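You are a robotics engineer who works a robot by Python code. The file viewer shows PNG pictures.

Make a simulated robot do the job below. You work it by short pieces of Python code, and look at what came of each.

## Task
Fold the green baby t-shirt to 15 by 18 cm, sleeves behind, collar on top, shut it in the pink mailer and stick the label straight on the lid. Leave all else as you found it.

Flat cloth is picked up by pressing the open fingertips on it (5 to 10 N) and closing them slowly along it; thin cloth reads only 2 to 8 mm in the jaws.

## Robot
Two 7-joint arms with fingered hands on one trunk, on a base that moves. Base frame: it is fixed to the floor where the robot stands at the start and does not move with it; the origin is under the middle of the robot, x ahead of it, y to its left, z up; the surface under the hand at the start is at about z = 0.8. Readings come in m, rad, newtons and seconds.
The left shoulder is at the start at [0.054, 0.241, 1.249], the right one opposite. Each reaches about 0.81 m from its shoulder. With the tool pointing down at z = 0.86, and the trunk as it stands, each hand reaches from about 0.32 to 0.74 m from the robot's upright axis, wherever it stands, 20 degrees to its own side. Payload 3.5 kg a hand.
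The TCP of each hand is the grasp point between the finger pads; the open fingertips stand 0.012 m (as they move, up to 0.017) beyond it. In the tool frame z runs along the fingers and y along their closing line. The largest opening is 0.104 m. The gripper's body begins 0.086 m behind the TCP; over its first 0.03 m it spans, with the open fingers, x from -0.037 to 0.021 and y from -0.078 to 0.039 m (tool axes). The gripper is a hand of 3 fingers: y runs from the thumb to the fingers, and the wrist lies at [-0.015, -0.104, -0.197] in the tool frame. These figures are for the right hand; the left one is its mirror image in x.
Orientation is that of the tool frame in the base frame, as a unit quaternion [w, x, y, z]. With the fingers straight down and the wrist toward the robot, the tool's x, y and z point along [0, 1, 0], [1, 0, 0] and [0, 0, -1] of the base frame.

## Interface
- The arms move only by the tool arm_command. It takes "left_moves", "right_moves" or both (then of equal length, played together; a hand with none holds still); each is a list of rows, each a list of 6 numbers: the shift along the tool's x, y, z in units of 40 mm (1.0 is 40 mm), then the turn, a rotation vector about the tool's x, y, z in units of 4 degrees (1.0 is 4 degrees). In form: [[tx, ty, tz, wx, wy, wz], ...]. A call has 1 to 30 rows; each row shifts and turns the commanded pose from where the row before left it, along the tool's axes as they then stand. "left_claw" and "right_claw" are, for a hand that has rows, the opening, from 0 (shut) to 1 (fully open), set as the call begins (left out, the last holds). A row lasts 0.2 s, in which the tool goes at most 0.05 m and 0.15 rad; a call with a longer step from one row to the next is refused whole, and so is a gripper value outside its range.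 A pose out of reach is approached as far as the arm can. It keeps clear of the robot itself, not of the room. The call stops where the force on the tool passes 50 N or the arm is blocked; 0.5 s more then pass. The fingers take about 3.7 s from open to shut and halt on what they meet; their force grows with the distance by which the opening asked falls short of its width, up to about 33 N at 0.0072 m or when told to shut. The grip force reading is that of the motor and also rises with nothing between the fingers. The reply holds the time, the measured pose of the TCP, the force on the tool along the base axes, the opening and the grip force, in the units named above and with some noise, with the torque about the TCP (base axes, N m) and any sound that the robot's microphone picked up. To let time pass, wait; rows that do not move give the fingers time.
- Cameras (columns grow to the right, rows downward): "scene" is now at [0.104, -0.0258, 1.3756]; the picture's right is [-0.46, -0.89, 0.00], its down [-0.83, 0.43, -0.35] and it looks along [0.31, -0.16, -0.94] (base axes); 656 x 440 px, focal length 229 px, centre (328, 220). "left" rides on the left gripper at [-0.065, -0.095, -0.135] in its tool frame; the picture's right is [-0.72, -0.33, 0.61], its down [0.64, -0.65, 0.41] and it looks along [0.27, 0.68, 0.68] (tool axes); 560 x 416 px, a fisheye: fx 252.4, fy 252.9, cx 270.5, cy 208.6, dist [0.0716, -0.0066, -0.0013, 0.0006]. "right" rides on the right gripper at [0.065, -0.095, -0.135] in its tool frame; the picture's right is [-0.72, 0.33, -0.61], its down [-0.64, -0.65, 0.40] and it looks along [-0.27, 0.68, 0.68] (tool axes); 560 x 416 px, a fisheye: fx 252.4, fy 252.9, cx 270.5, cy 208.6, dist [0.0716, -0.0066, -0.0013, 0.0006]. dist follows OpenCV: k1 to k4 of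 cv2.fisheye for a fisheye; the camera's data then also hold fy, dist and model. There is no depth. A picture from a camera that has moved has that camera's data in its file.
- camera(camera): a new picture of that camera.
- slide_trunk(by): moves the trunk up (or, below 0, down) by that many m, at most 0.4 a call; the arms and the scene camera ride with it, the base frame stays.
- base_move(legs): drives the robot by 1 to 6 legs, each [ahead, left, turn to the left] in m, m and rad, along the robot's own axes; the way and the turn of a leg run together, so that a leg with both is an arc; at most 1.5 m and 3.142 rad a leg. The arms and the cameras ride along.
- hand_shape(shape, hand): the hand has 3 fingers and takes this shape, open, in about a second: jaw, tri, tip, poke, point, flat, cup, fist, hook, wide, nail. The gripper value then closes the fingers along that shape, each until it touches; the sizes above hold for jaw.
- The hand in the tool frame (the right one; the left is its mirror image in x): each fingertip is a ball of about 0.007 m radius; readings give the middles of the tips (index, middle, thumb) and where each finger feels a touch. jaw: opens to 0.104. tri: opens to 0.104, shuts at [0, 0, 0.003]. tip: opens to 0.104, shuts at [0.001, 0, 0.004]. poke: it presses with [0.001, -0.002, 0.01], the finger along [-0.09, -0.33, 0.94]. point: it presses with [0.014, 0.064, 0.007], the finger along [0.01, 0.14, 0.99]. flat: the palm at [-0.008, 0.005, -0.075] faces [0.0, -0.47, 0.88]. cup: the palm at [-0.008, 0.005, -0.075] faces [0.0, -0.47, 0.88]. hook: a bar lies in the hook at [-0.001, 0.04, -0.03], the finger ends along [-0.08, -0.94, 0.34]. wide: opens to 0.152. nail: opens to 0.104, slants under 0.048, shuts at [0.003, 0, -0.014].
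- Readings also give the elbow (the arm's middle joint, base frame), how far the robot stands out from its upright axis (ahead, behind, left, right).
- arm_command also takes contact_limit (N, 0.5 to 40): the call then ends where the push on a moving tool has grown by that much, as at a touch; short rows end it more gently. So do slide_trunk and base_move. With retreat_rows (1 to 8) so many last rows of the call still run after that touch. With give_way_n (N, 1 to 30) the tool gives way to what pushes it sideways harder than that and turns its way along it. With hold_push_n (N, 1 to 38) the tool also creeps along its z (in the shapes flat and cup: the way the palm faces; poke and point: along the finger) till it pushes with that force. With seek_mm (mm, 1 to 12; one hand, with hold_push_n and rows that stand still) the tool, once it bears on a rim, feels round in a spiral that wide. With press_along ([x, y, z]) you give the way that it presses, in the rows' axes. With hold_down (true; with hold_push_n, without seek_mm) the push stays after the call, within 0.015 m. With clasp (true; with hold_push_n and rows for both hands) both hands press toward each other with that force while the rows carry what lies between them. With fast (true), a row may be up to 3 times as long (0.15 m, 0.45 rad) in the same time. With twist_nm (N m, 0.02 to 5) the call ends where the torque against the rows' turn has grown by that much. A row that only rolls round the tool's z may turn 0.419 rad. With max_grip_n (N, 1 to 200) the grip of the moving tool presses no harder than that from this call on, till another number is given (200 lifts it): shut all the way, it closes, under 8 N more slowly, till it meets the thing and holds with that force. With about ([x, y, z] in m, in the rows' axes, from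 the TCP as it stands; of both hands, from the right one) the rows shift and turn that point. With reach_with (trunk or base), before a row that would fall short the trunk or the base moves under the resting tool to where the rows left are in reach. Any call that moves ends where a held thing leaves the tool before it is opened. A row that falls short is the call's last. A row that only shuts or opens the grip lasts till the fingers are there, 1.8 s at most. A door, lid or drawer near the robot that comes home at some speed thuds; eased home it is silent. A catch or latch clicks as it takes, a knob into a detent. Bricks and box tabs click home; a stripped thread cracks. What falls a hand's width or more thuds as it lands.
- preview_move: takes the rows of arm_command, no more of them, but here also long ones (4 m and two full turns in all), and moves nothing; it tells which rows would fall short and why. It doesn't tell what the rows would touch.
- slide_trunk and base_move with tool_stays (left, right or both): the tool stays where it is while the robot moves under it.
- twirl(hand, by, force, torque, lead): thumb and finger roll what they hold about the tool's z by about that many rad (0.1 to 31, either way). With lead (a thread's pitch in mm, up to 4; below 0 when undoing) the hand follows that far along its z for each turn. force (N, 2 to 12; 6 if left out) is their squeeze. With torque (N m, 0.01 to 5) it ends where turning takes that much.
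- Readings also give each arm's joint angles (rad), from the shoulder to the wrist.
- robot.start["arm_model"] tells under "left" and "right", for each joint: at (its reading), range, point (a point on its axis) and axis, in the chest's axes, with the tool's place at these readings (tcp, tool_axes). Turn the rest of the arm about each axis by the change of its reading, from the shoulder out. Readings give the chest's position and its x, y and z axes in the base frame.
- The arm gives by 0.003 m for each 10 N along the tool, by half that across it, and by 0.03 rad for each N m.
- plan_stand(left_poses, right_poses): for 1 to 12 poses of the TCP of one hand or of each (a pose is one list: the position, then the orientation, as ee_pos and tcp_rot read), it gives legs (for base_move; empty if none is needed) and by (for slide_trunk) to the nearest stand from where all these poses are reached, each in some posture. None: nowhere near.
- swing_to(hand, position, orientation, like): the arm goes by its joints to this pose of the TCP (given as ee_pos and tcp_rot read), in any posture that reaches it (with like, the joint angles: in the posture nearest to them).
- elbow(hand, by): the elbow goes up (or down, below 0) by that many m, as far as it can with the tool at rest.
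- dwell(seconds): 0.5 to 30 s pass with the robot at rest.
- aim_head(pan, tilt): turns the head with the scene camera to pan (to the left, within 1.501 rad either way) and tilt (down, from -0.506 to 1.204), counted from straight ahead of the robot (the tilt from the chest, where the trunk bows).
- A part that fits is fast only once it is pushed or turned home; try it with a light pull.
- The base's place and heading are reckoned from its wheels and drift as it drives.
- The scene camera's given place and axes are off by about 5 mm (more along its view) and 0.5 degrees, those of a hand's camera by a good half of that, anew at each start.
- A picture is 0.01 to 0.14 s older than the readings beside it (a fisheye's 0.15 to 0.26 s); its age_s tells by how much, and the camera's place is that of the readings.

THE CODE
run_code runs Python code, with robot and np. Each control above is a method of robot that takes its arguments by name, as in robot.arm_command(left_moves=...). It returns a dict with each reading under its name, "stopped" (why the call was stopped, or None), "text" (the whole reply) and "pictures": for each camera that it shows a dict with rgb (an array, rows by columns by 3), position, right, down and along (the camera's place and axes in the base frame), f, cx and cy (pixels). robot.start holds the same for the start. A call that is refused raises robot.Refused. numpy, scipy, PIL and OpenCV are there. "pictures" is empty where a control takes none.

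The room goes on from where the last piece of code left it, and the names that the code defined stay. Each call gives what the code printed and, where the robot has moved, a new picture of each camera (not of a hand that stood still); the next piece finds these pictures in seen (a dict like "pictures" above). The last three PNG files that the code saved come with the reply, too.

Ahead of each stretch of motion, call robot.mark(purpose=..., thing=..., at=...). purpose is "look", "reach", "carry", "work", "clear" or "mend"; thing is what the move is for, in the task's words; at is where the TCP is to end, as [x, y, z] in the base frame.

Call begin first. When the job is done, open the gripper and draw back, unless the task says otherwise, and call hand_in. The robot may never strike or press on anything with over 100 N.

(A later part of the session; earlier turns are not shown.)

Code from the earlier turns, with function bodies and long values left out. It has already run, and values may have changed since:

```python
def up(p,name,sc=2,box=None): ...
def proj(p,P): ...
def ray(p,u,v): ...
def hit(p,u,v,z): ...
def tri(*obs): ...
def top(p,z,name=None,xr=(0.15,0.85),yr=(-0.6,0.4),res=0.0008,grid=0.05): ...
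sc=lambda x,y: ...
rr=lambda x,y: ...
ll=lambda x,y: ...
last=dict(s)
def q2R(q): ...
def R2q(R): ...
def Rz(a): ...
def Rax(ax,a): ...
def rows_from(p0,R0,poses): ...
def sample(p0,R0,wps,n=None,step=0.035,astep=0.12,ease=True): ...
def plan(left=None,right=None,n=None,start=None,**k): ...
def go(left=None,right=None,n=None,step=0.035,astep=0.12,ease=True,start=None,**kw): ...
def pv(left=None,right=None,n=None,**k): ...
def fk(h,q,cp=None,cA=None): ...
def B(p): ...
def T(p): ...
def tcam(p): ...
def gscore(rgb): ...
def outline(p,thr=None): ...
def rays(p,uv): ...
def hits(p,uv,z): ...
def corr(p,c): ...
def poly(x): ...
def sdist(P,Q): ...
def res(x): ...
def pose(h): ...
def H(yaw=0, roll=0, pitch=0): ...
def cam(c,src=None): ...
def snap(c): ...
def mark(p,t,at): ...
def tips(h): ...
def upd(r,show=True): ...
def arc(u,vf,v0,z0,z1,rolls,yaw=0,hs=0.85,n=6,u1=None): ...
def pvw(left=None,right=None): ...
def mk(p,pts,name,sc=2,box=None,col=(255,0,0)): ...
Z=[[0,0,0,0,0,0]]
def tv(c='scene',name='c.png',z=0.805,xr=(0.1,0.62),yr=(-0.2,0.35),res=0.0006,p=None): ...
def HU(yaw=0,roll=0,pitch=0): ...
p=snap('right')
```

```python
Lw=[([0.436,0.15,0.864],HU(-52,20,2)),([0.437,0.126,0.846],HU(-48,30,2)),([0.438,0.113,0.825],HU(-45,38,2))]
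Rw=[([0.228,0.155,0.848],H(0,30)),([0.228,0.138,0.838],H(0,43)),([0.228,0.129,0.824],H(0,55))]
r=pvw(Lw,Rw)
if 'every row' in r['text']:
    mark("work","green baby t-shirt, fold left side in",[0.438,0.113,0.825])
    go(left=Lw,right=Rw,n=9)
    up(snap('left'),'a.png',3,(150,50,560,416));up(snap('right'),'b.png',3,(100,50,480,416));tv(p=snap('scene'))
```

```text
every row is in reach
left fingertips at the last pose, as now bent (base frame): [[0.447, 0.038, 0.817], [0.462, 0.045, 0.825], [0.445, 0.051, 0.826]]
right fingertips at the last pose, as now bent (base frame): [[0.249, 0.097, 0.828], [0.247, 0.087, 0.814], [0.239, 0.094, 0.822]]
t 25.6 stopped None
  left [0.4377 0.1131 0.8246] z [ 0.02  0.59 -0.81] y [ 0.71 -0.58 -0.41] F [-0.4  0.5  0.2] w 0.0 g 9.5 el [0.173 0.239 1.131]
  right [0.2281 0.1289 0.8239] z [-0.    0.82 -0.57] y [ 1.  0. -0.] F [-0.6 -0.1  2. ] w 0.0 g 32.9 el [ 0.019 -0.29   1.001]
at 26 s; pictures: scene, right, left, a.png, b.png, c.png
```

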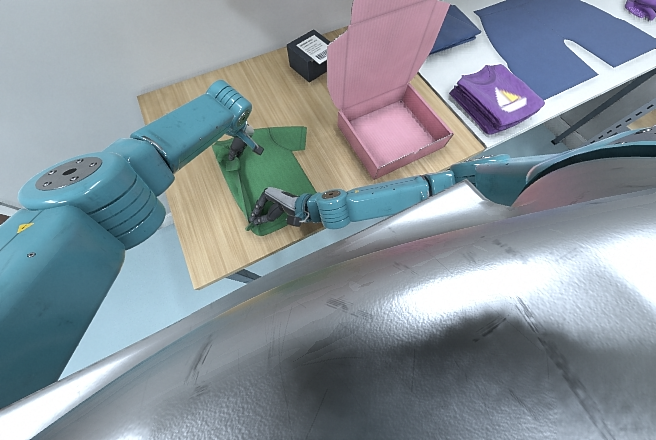

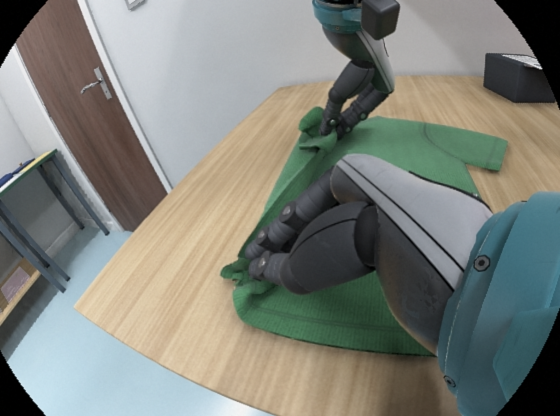

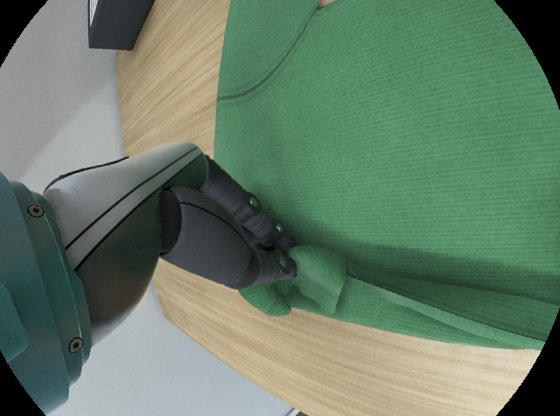

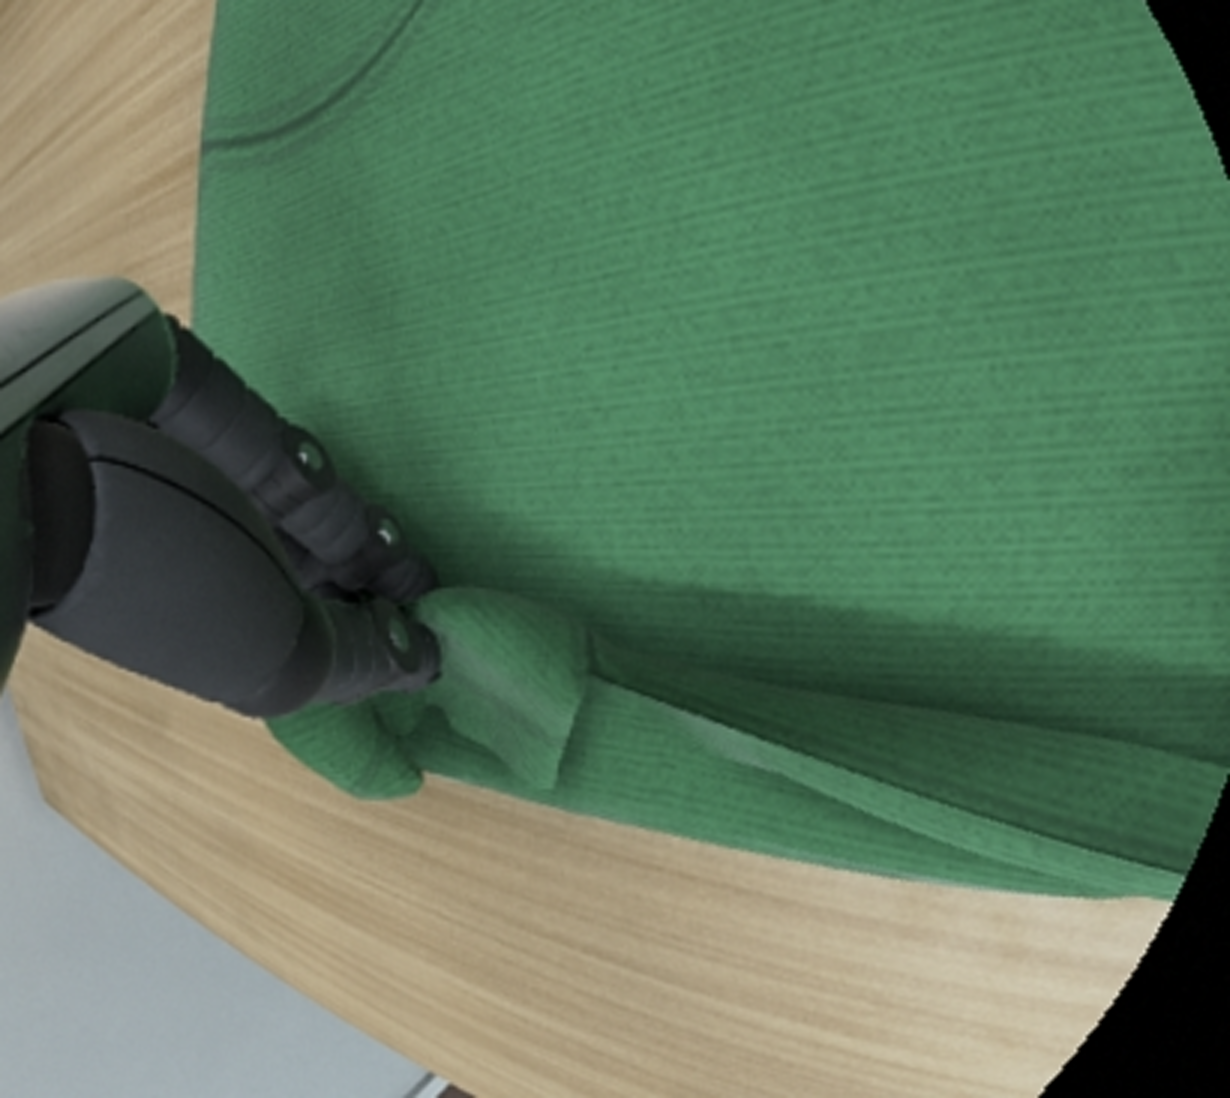

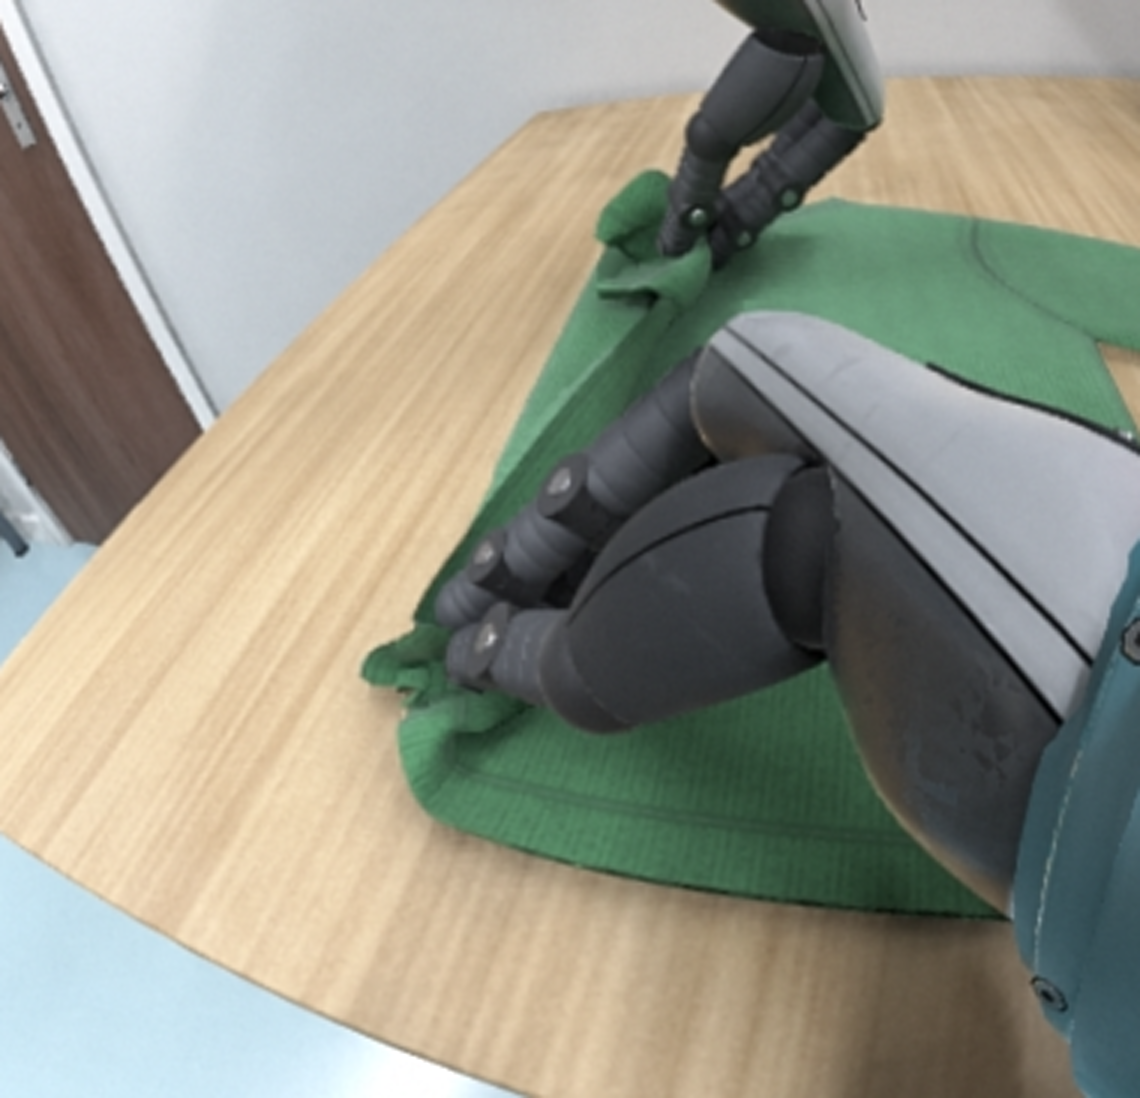

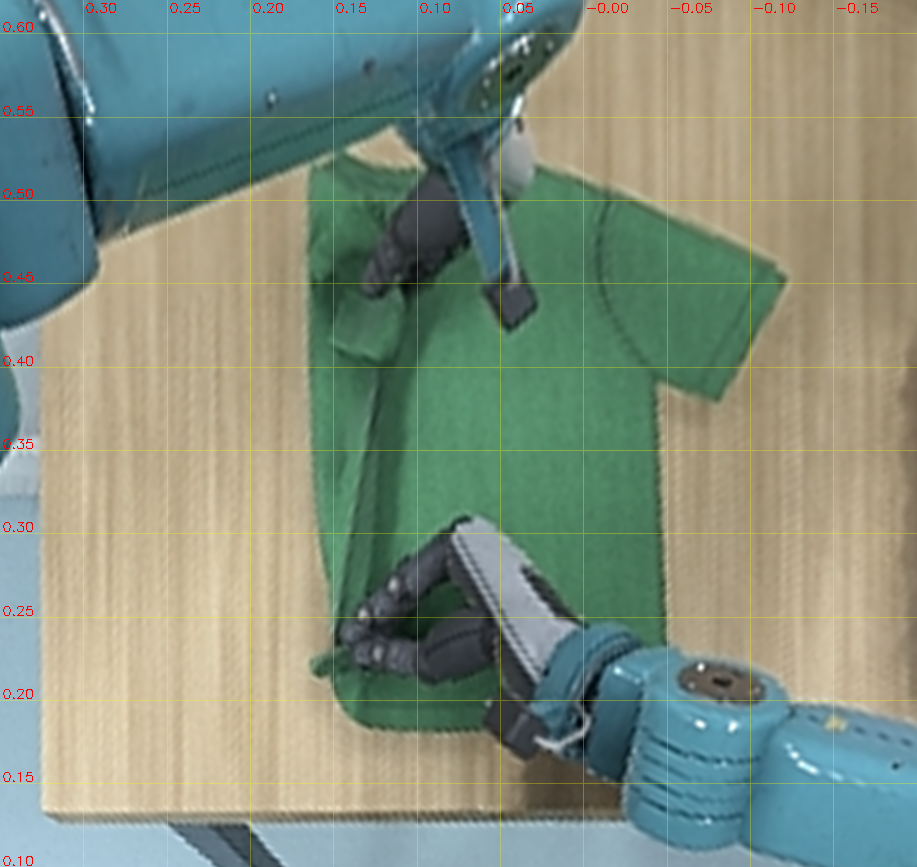

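```python
Lw=[([0.441,0.104,0.826],HU(-47,30,2)),([0.44,0.085,0.824],HU(-50,15,2)),([0.425,0.055,0.824],HU(-52,5,2)),([0.412,0.025,0.826],HU(-52,0,2)),([0.412,0.02,0.87],HU(-50,0,2))]
r=pvw(Lw)
if 'every row' in r['text']:
    mark("work","green baby t-shirt, lay the left sleeve flat",[0.412,0.02,0.87])
    go(left=Lw,n=16,left_claw=0.2)
    up(snap('left'),'a.png',3,(150,50,560,416));up(snap('right'),'b.png',3,(100,50,480,416));tv(p=snap('scene'))
```

```text
every row is in reach
left fingertips at the last pose, as now bent (base frame): [[0.405, -0.053, 0.865], [0.42, -0.044, 0.866], [0.405, -0.037, 0.865]]
t 29.3 stopped None
  left [0.4125 0.0196 0.8692] z [ 0.02 -0.02 -1.  ] y [ 0.64 -0.77  0.03] F [ 0.7  0.1 -0.2] w 0.0206 g 0.0 el [0.177 0.326 1.114]
  right [0.2283 0.1289 0.8239] z [-0.    0.82 -0.57] y [1. 0. 0.] F [-0.9 -0.3  2.4] w 0.0 g 33.0 el [ 0.019 -0.29   1.001]
at 29 s; pictures: scene, left, a.png, b.png, c.png
```

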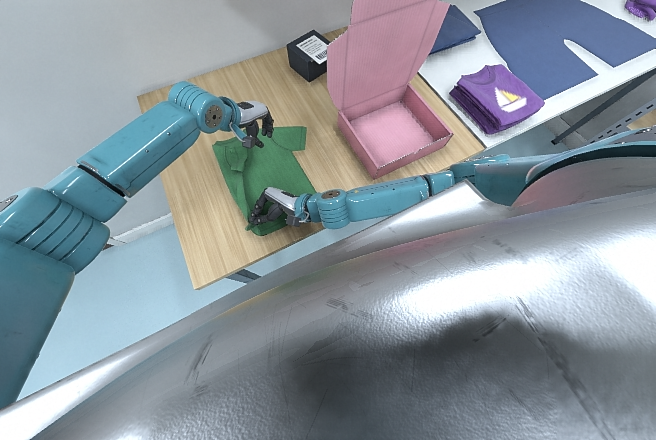

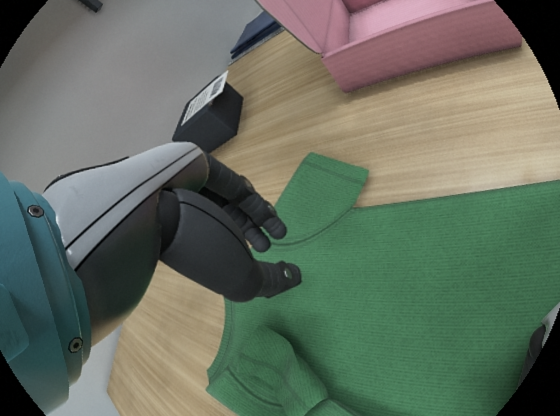

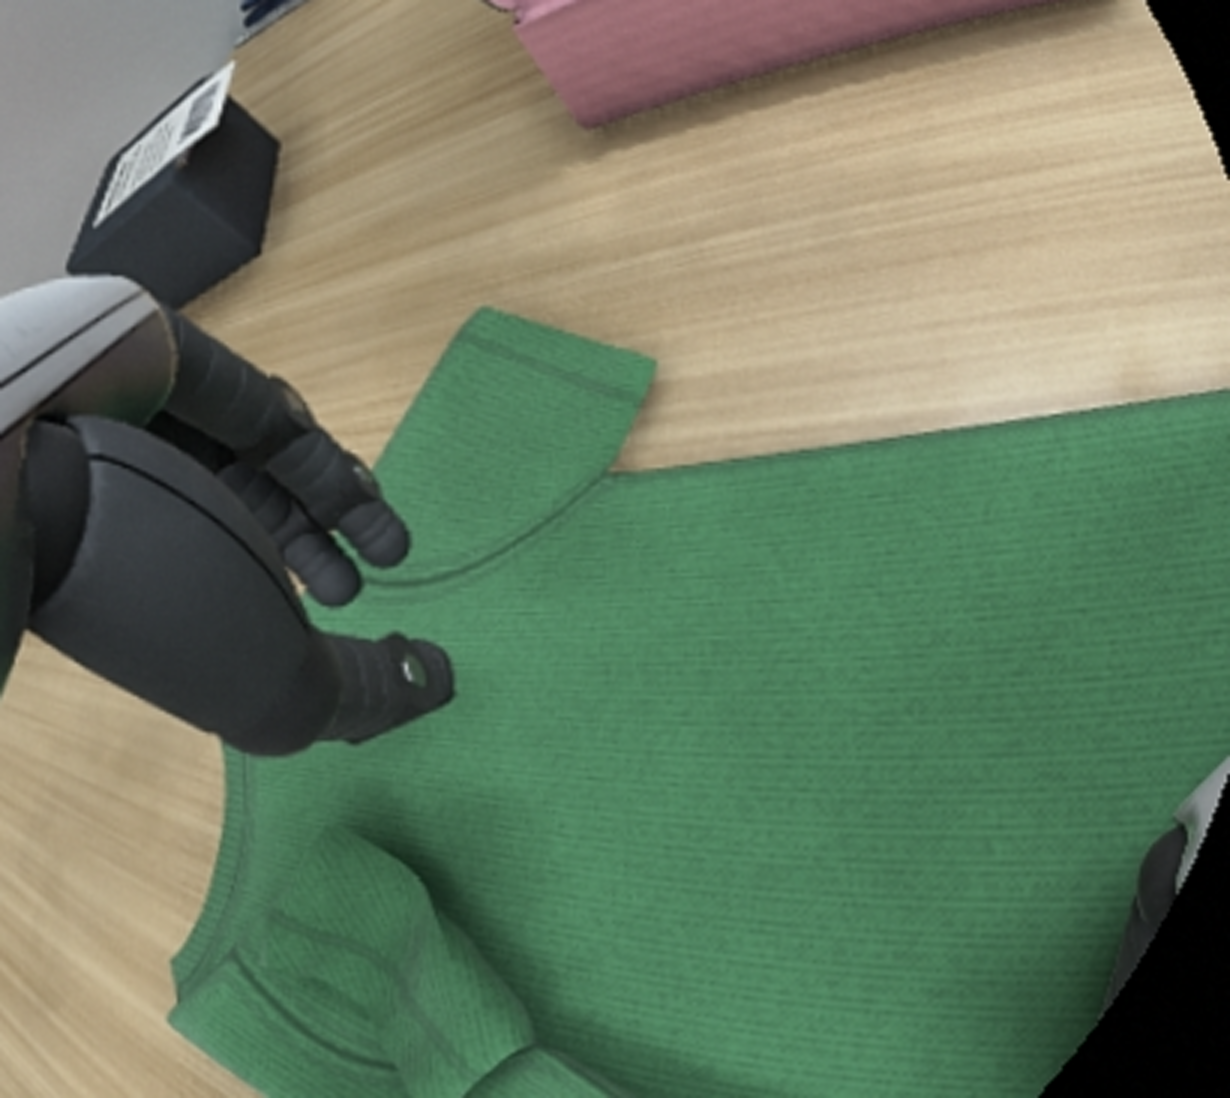

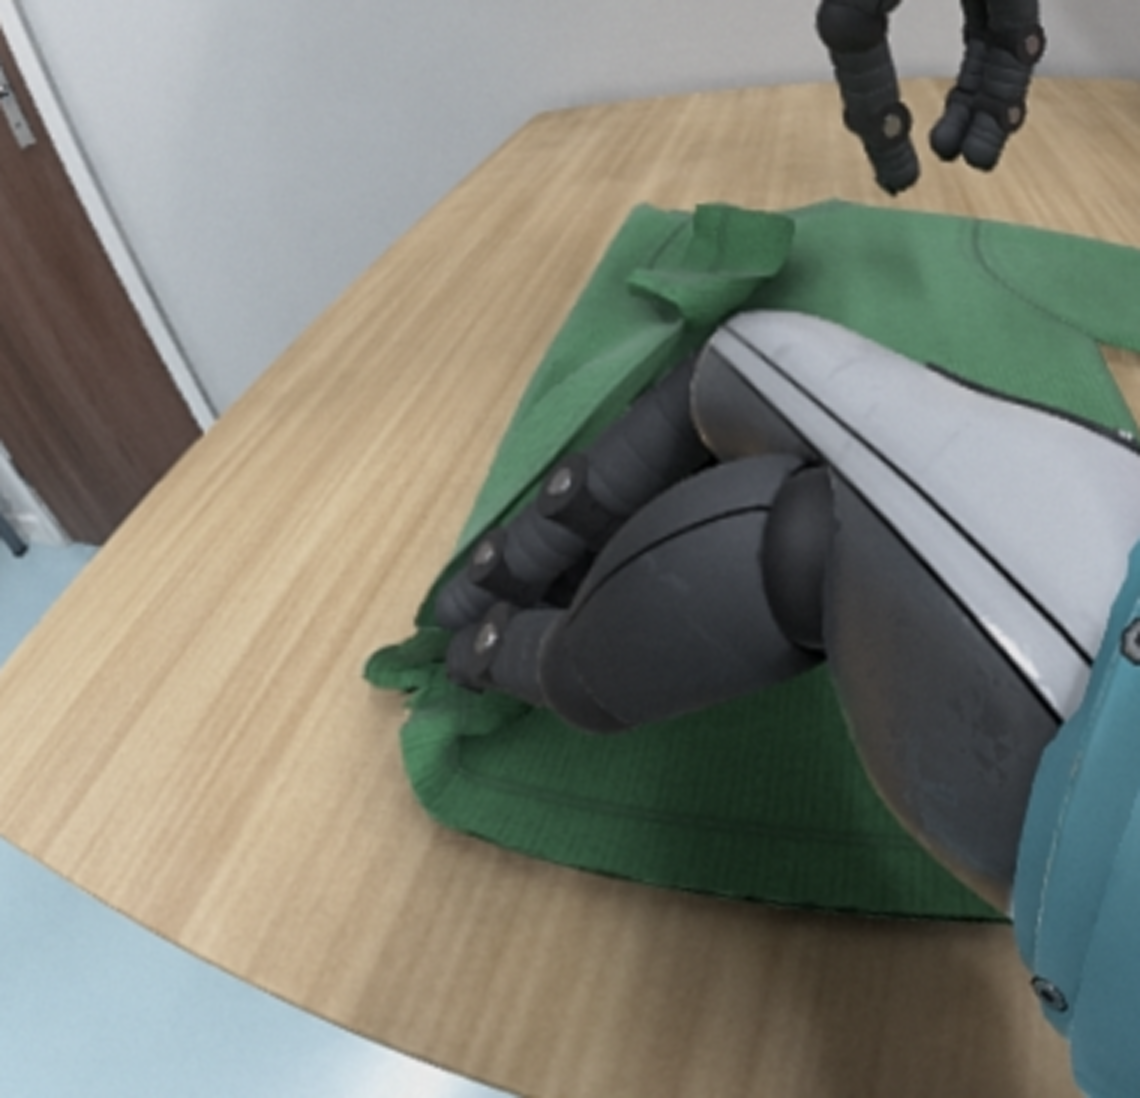

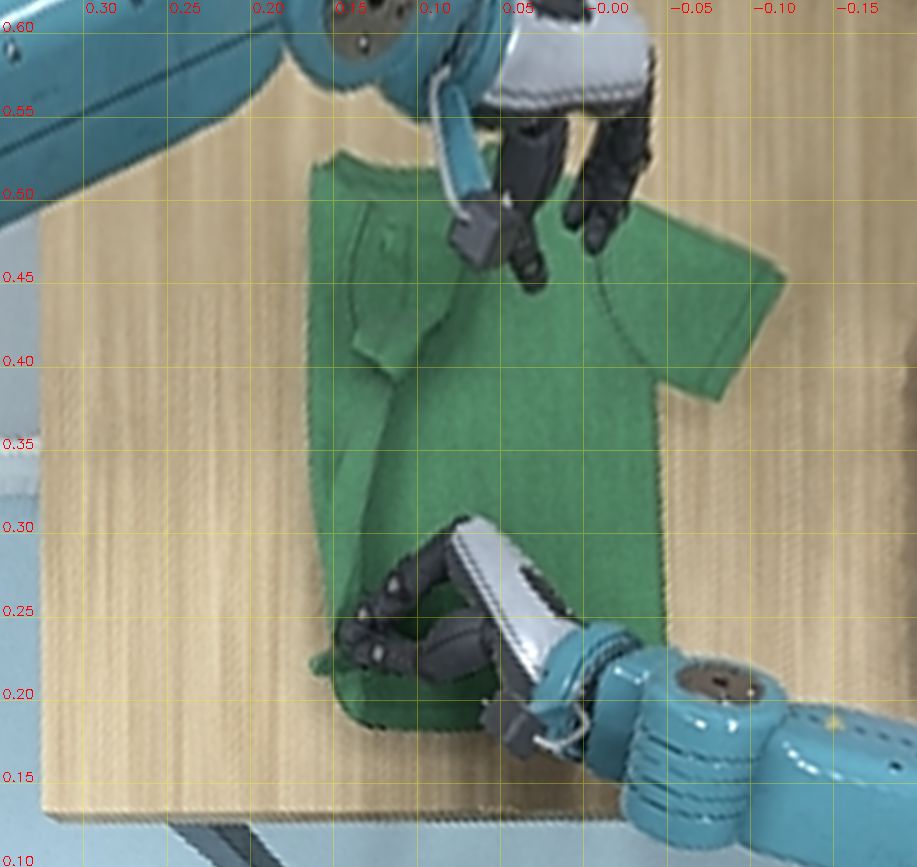

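```python
Lw=[([0.40,0.13,0.885],HU(-62,0,2)),([0.31,0.205,0.875],HU(-78,0,2)),([0.235,0.21,0.85],HU(-88,0,2)),([0.22,0.203,0.828],HU(-90,0,2))]
r=pvw(Lw+[([0.22,0.13,0.823],HU(-90,0,2))])
if 'every row' in r['text']:
    mark("reach","green baby t-shirt, left hem corner",[0.22,0.203,0.828])
    go(left=Lw,left_claw=0.1)
    print(tips('left'),tips('right'))
    up(snap('left'),'a.png',3,(150,50,560,416));up(snap('right'),'b.png',3,(100,50,480,416));tv(p=snap('scene'))
```

```text
every row is in reach
left fingertips at the last pose, as now bent (base frame): [[0.229, 0.076, 0.82], [0.246, 0.073, 0.82], [0.241, 0.111, 0.82]]
t 32.2 stopped None
  left [0.2191 0.2025 0.8289] z [-0.   -0.03 -1.  ] y [ 0.   -1.    0.03] F [ 0.2 -0.1  0. ] w 0.0102 g 0.1 el [0.075 0.527 1.107]
  right [0.2283 0.1289 0.8239] z [-0.    0.82 -0.57] y [1. 0. 0.] F [-0.8 -0.1  2.2] w 0.0 g 32.8 el [ 0.02  -0.29   1.001]
[[0.2129 0.1901 0.8255]
 [0.2301 0.1891 0.8255]
 [0.2198 0.2154 0.8252]] [[0.2299 0.1361 0.8275]
 [0.2296 0.1262 0.8134]
 [0.2222 0.1299 0.8203]]
at 32 s; pictures: scene, left, a.png, b.png, c.png
```

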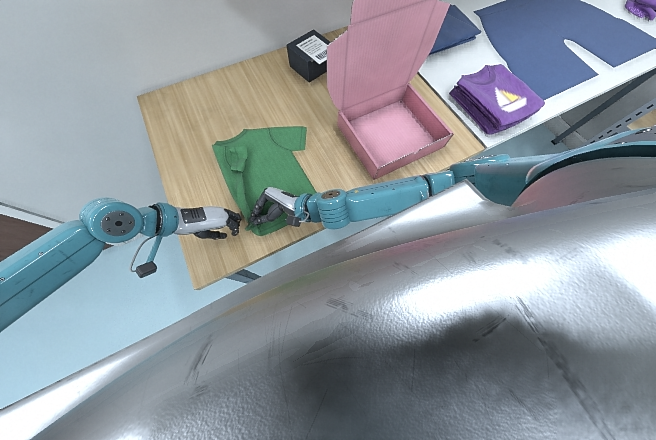

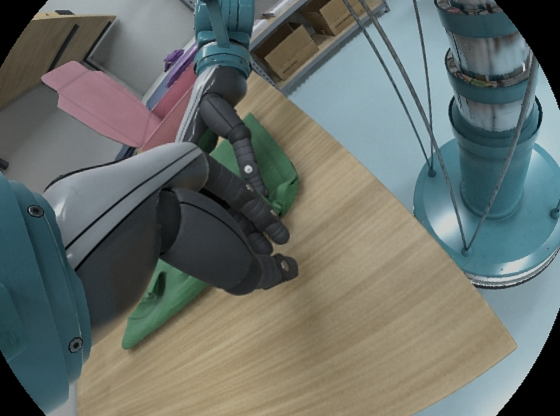

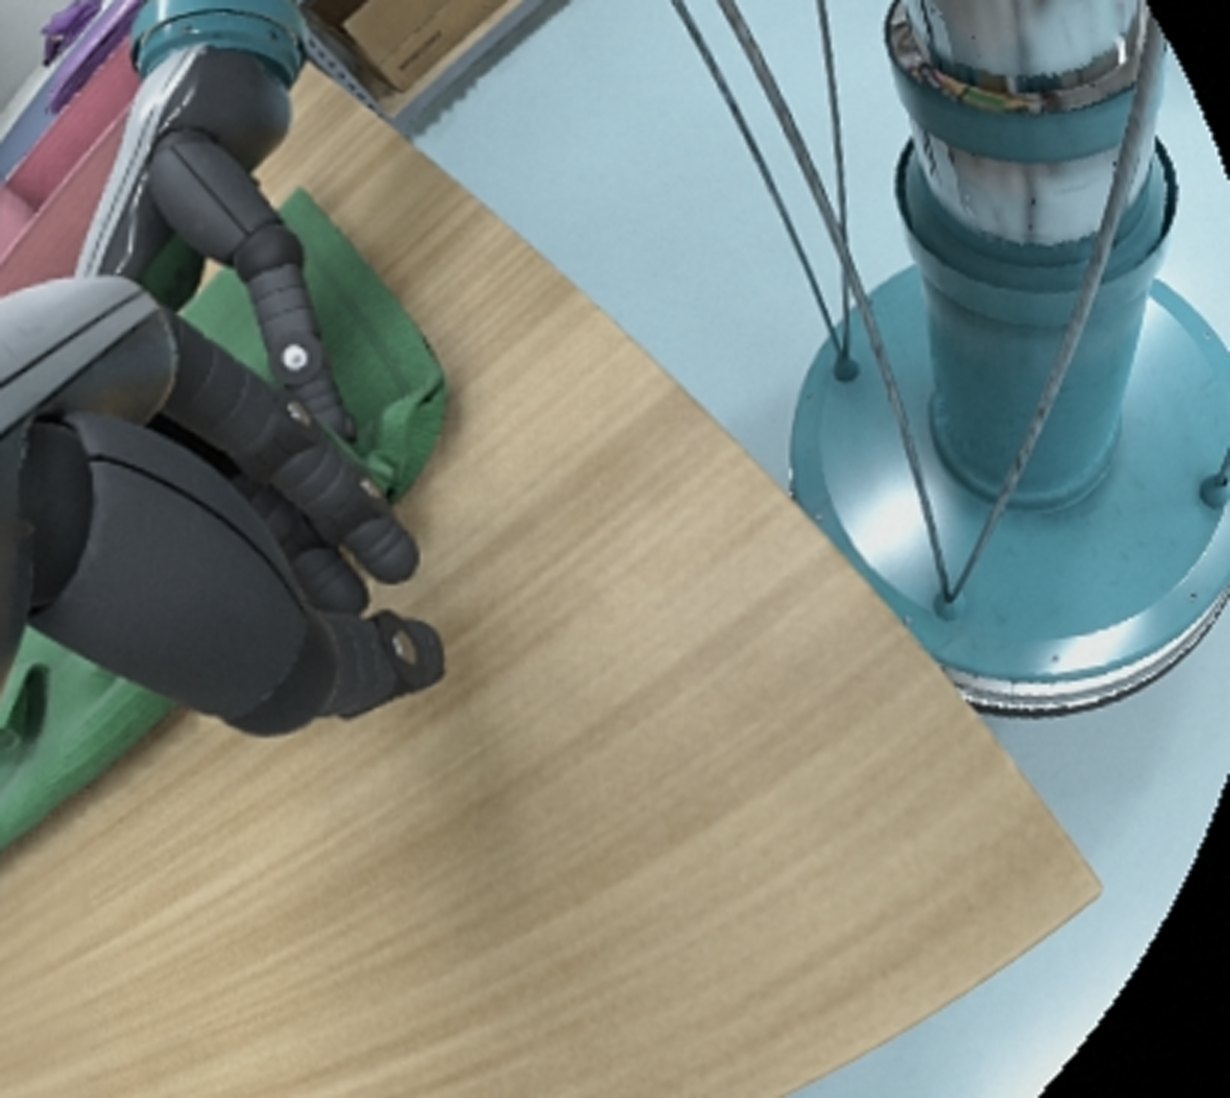

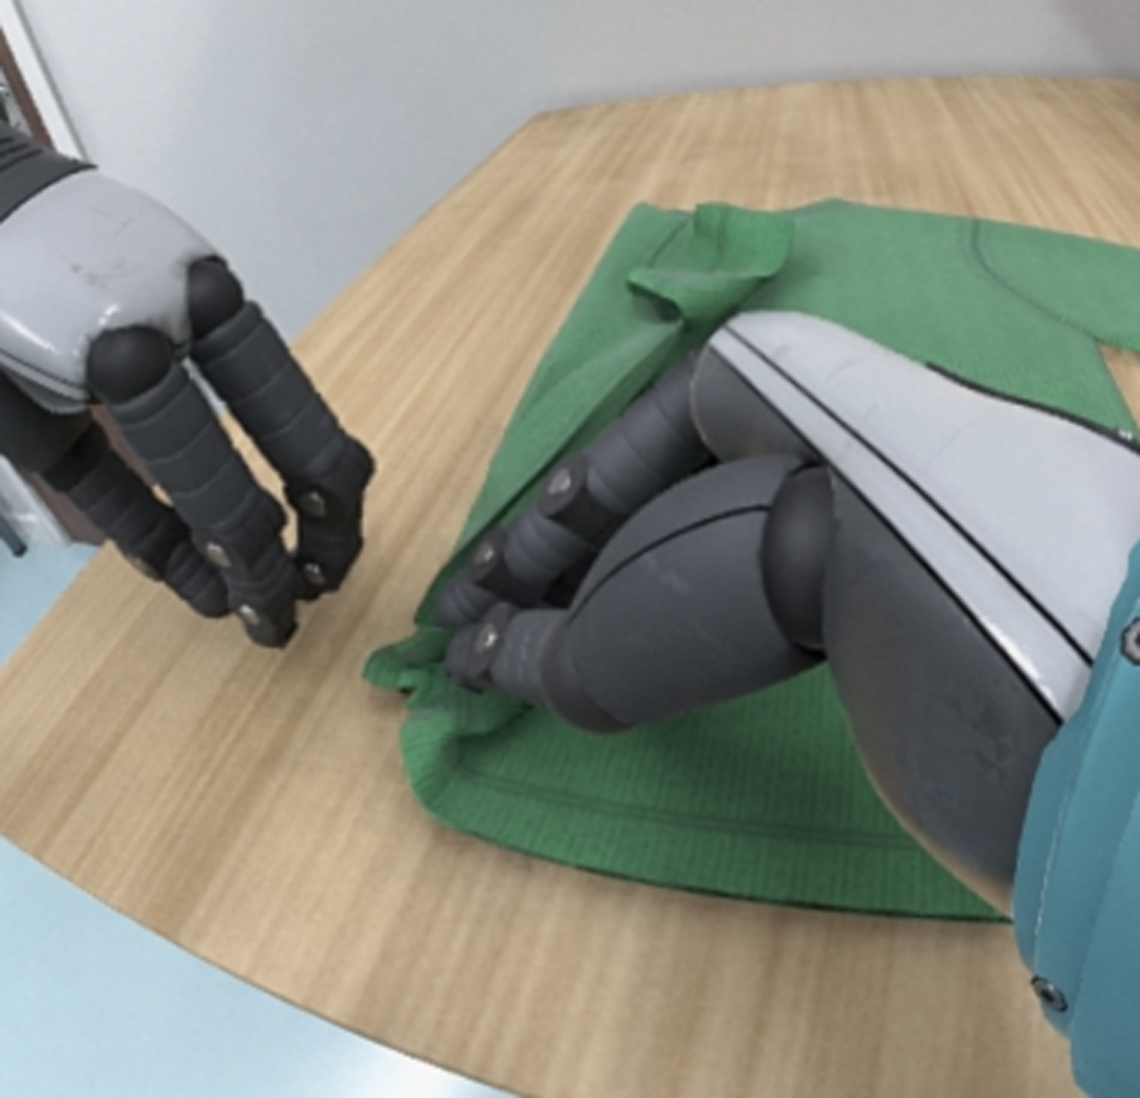

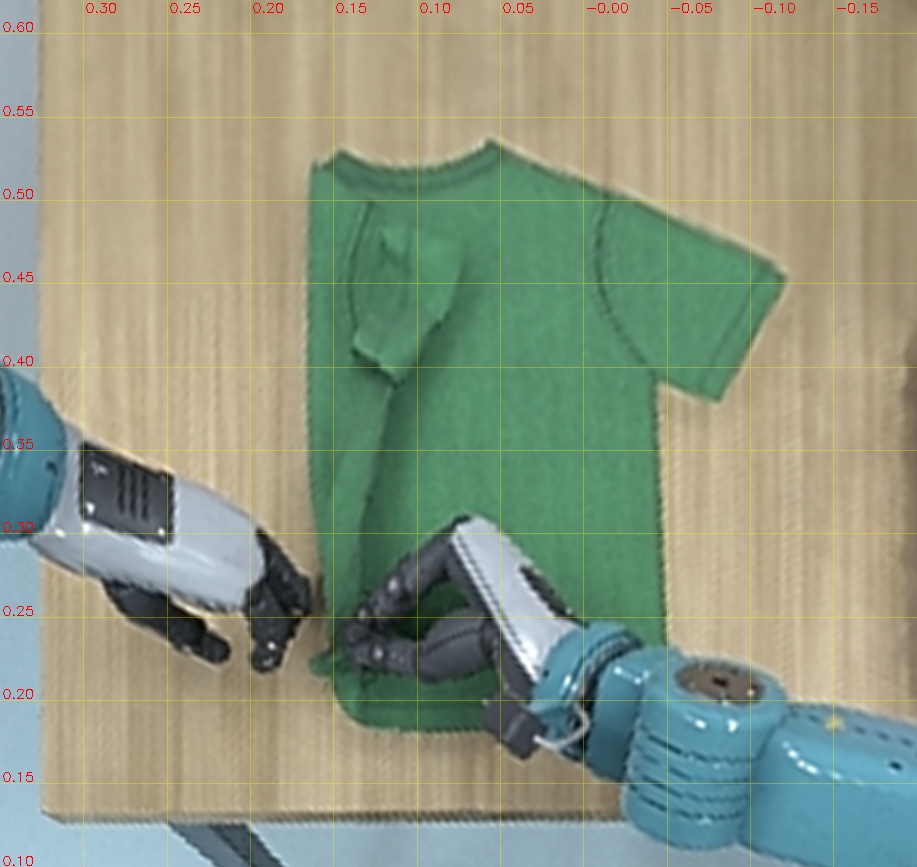

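```python
mark("clear","green baby t-shirt, left hem corner",[0.228,0.05,0.85])
go(left=[([0.216,0.186,0.817],HU(-90,0,2))],right=[([0.229,0.128,0.827],H(0,55))],n=5,right_claw=0.22)
go(right=[([0.229,0.10,0.831],H(0,52)),([0.229,0.04,0.85],H(0,45))],n=5)
up(snap('left'),'a.png',4,(150,50,400,350));up(snap('right'),'b.png',3,(100,50,480,416));tv(p=snap('scene'))
```

```text
t 33.6 stopped None
  left [0.2162 0.1866 0.8166] z [ 0.   -0.04 -1.  ] y [ 0.   -1.    0.04] F [-0.   0.2  0.3] w 0.0102 g 0.1 el [0.079 0.517 1.096]
  right [0.2289 0.1284 0.8263] z [ 0.    0.82 -0.57] y [ 1.   -0.01 -0.  ] F [-1.  -0.3  0.9] w 0.0248 g 0.1 el [ 0.019 -0.29   1.001]
t 35.7 stopped None
  left [0.2159 0.1862 0.8169] z [ 0.   -0.04 -1.  ] y [ 0.   -1.    0.04] F [0.3 0.  0.4] w 0.0102 g 0.0 el [0.079 0.517 1.097]
  right [0.2286 0.0399 0.8508] z [-0.    0.71 -0.7 ] y [ 1. -0. -0.] F [-0.5 -0.3  1.1] w 0.0246 g 0.1 el [ 0.029 -0.361  1.06 ]
at 36 s; pictures: scene, right, left, a.png, b.png, c.png
```

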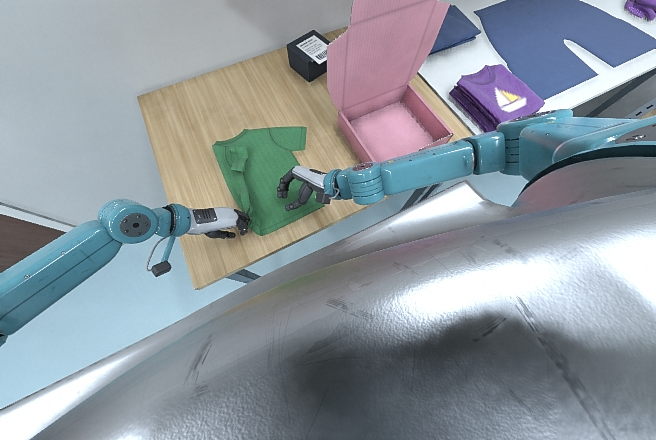

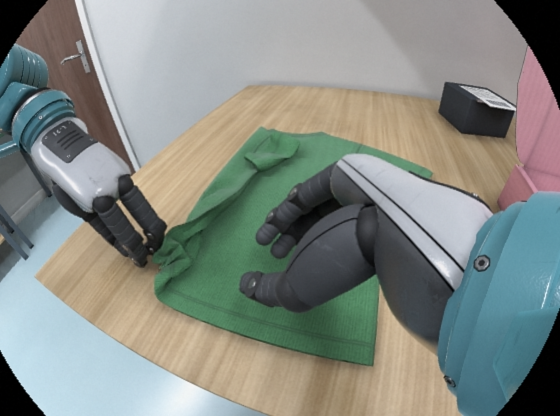

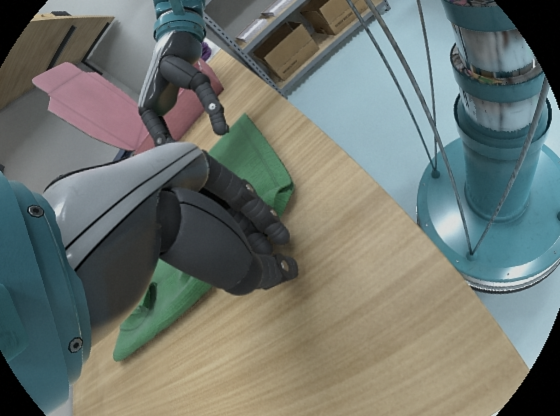

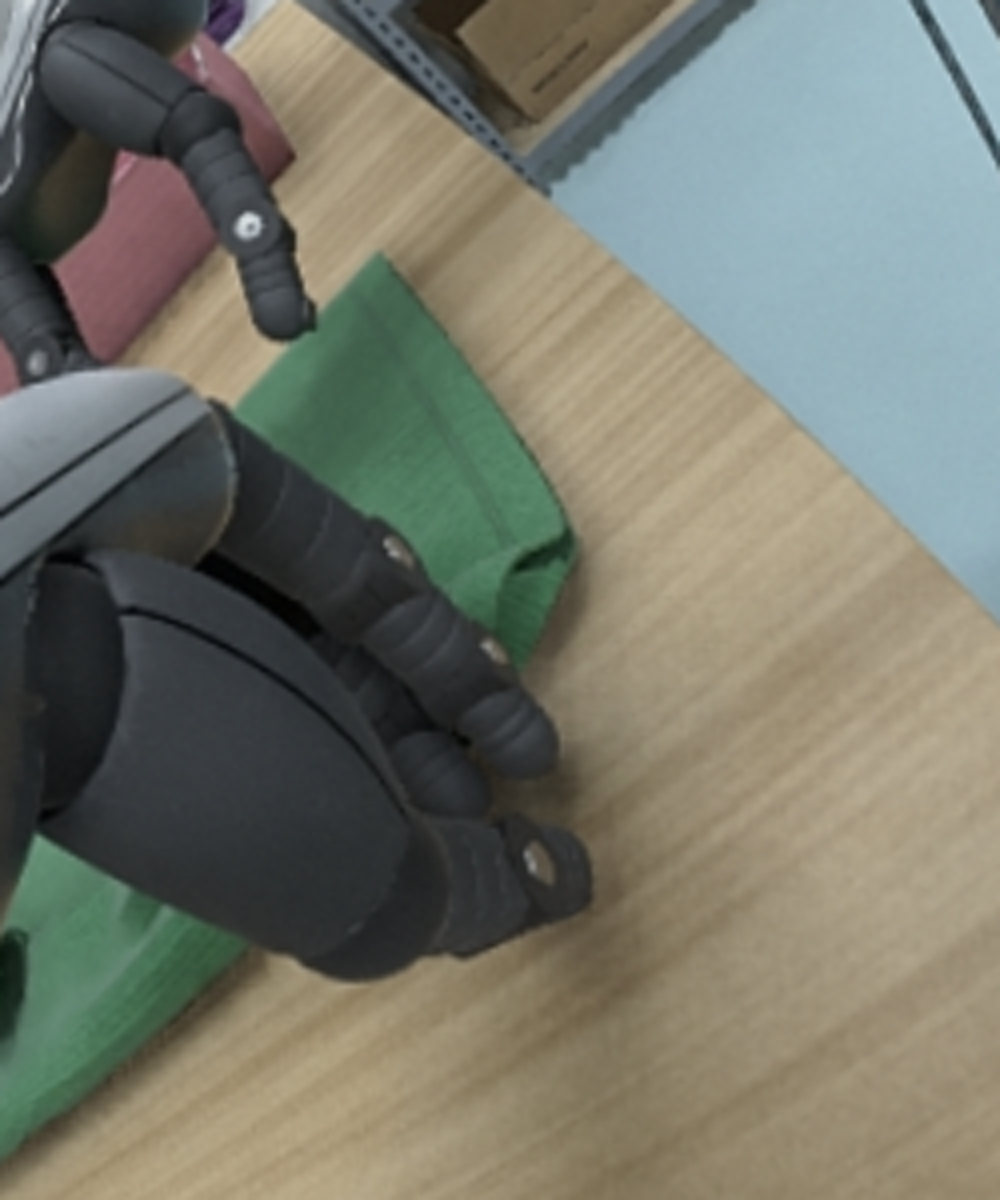

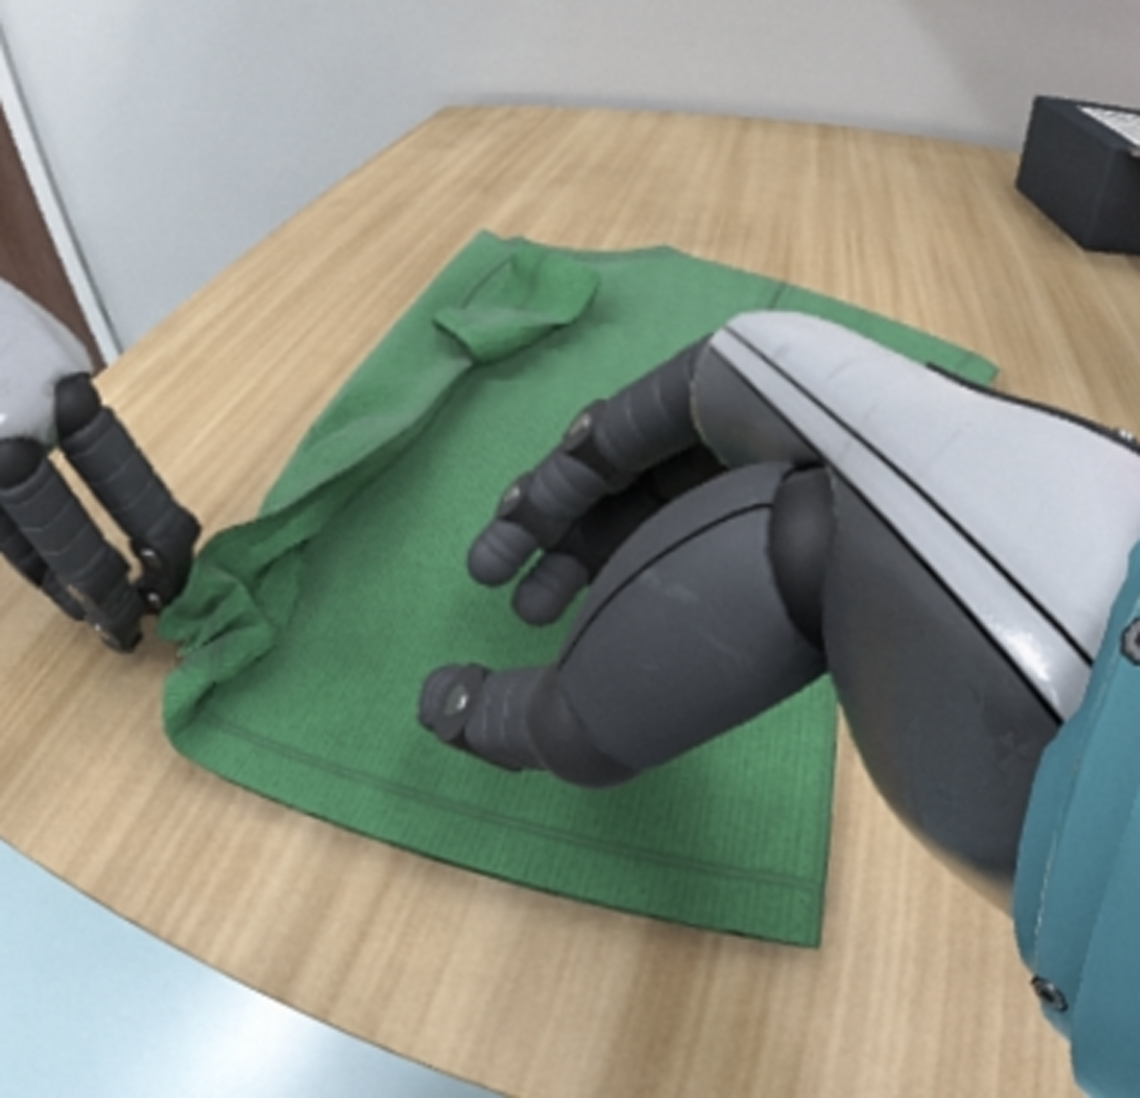

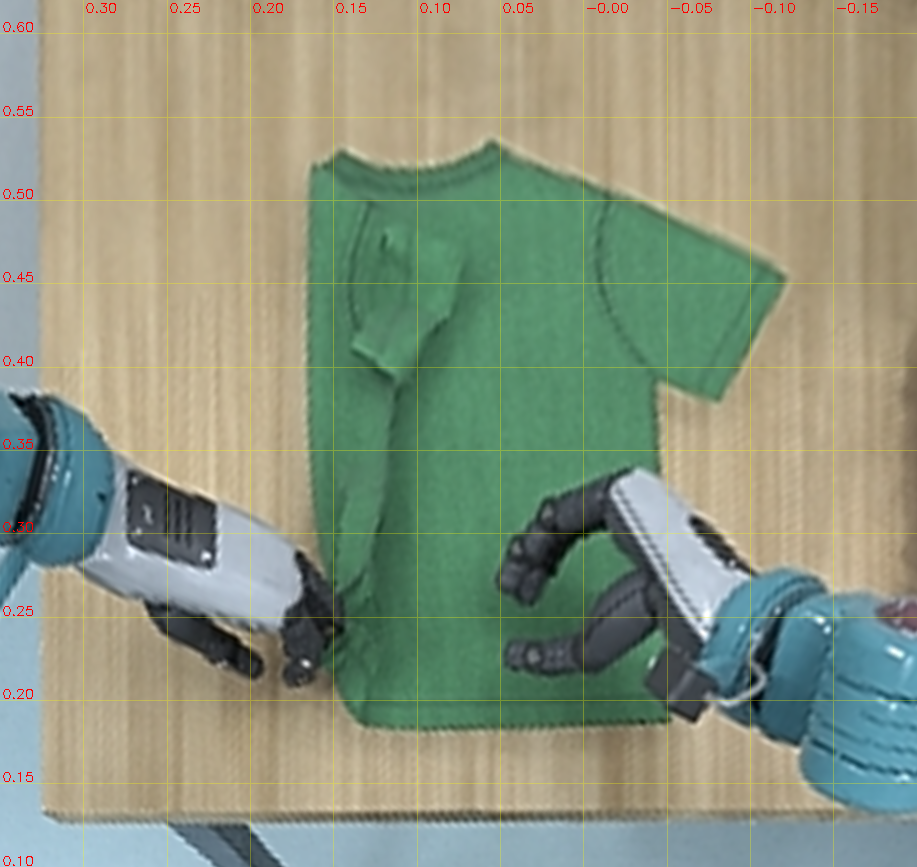

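```python
mark("work","green baby t-shirt, lay the left hem corner flat",[0.205,0.10,0.822])
go(left=[([0.224,0.172,0.822],HU(-90,0,2)),([0.222,0.155,0.826],HU(-90,0,2)),([0.214,0.13,0.823],HU(-90,0,2)),([0.204,0.10,0.821],HU(-90,0,2)),([0.202,0.085,0.85],HU(-90,0,2))],
   right=[([0.24,-0.04,0.90],H(0,35))],n=14)
up(snap('left'),'a.png',4,(150,50,400,350));up(snap('right'),'b.png',4,(50,80,350,350));tv(p=snap('scene'))
```

```text
t 39.0 stopped None
  left [0.2025 0.0849 0.85  ] z [ 0.   -0.04 -1.  ] y [ 0.   -1.    0.04] F [-0.4  0.3 -0.1] w 0.0102 g 0.1 el [0.119 0.456 1.081]
  right [ 0.2399 -0.0396  0.8997] z [ 0.    0.57 -0.82] y [ 1. -0.  0.] F [-0.9  0.1  0.8] w 0.0246 g 0.1 el [ 0.029 -0.412  1.133]
at 39 s; pictures: scene, right, left, a.png, b.png, c.png
```

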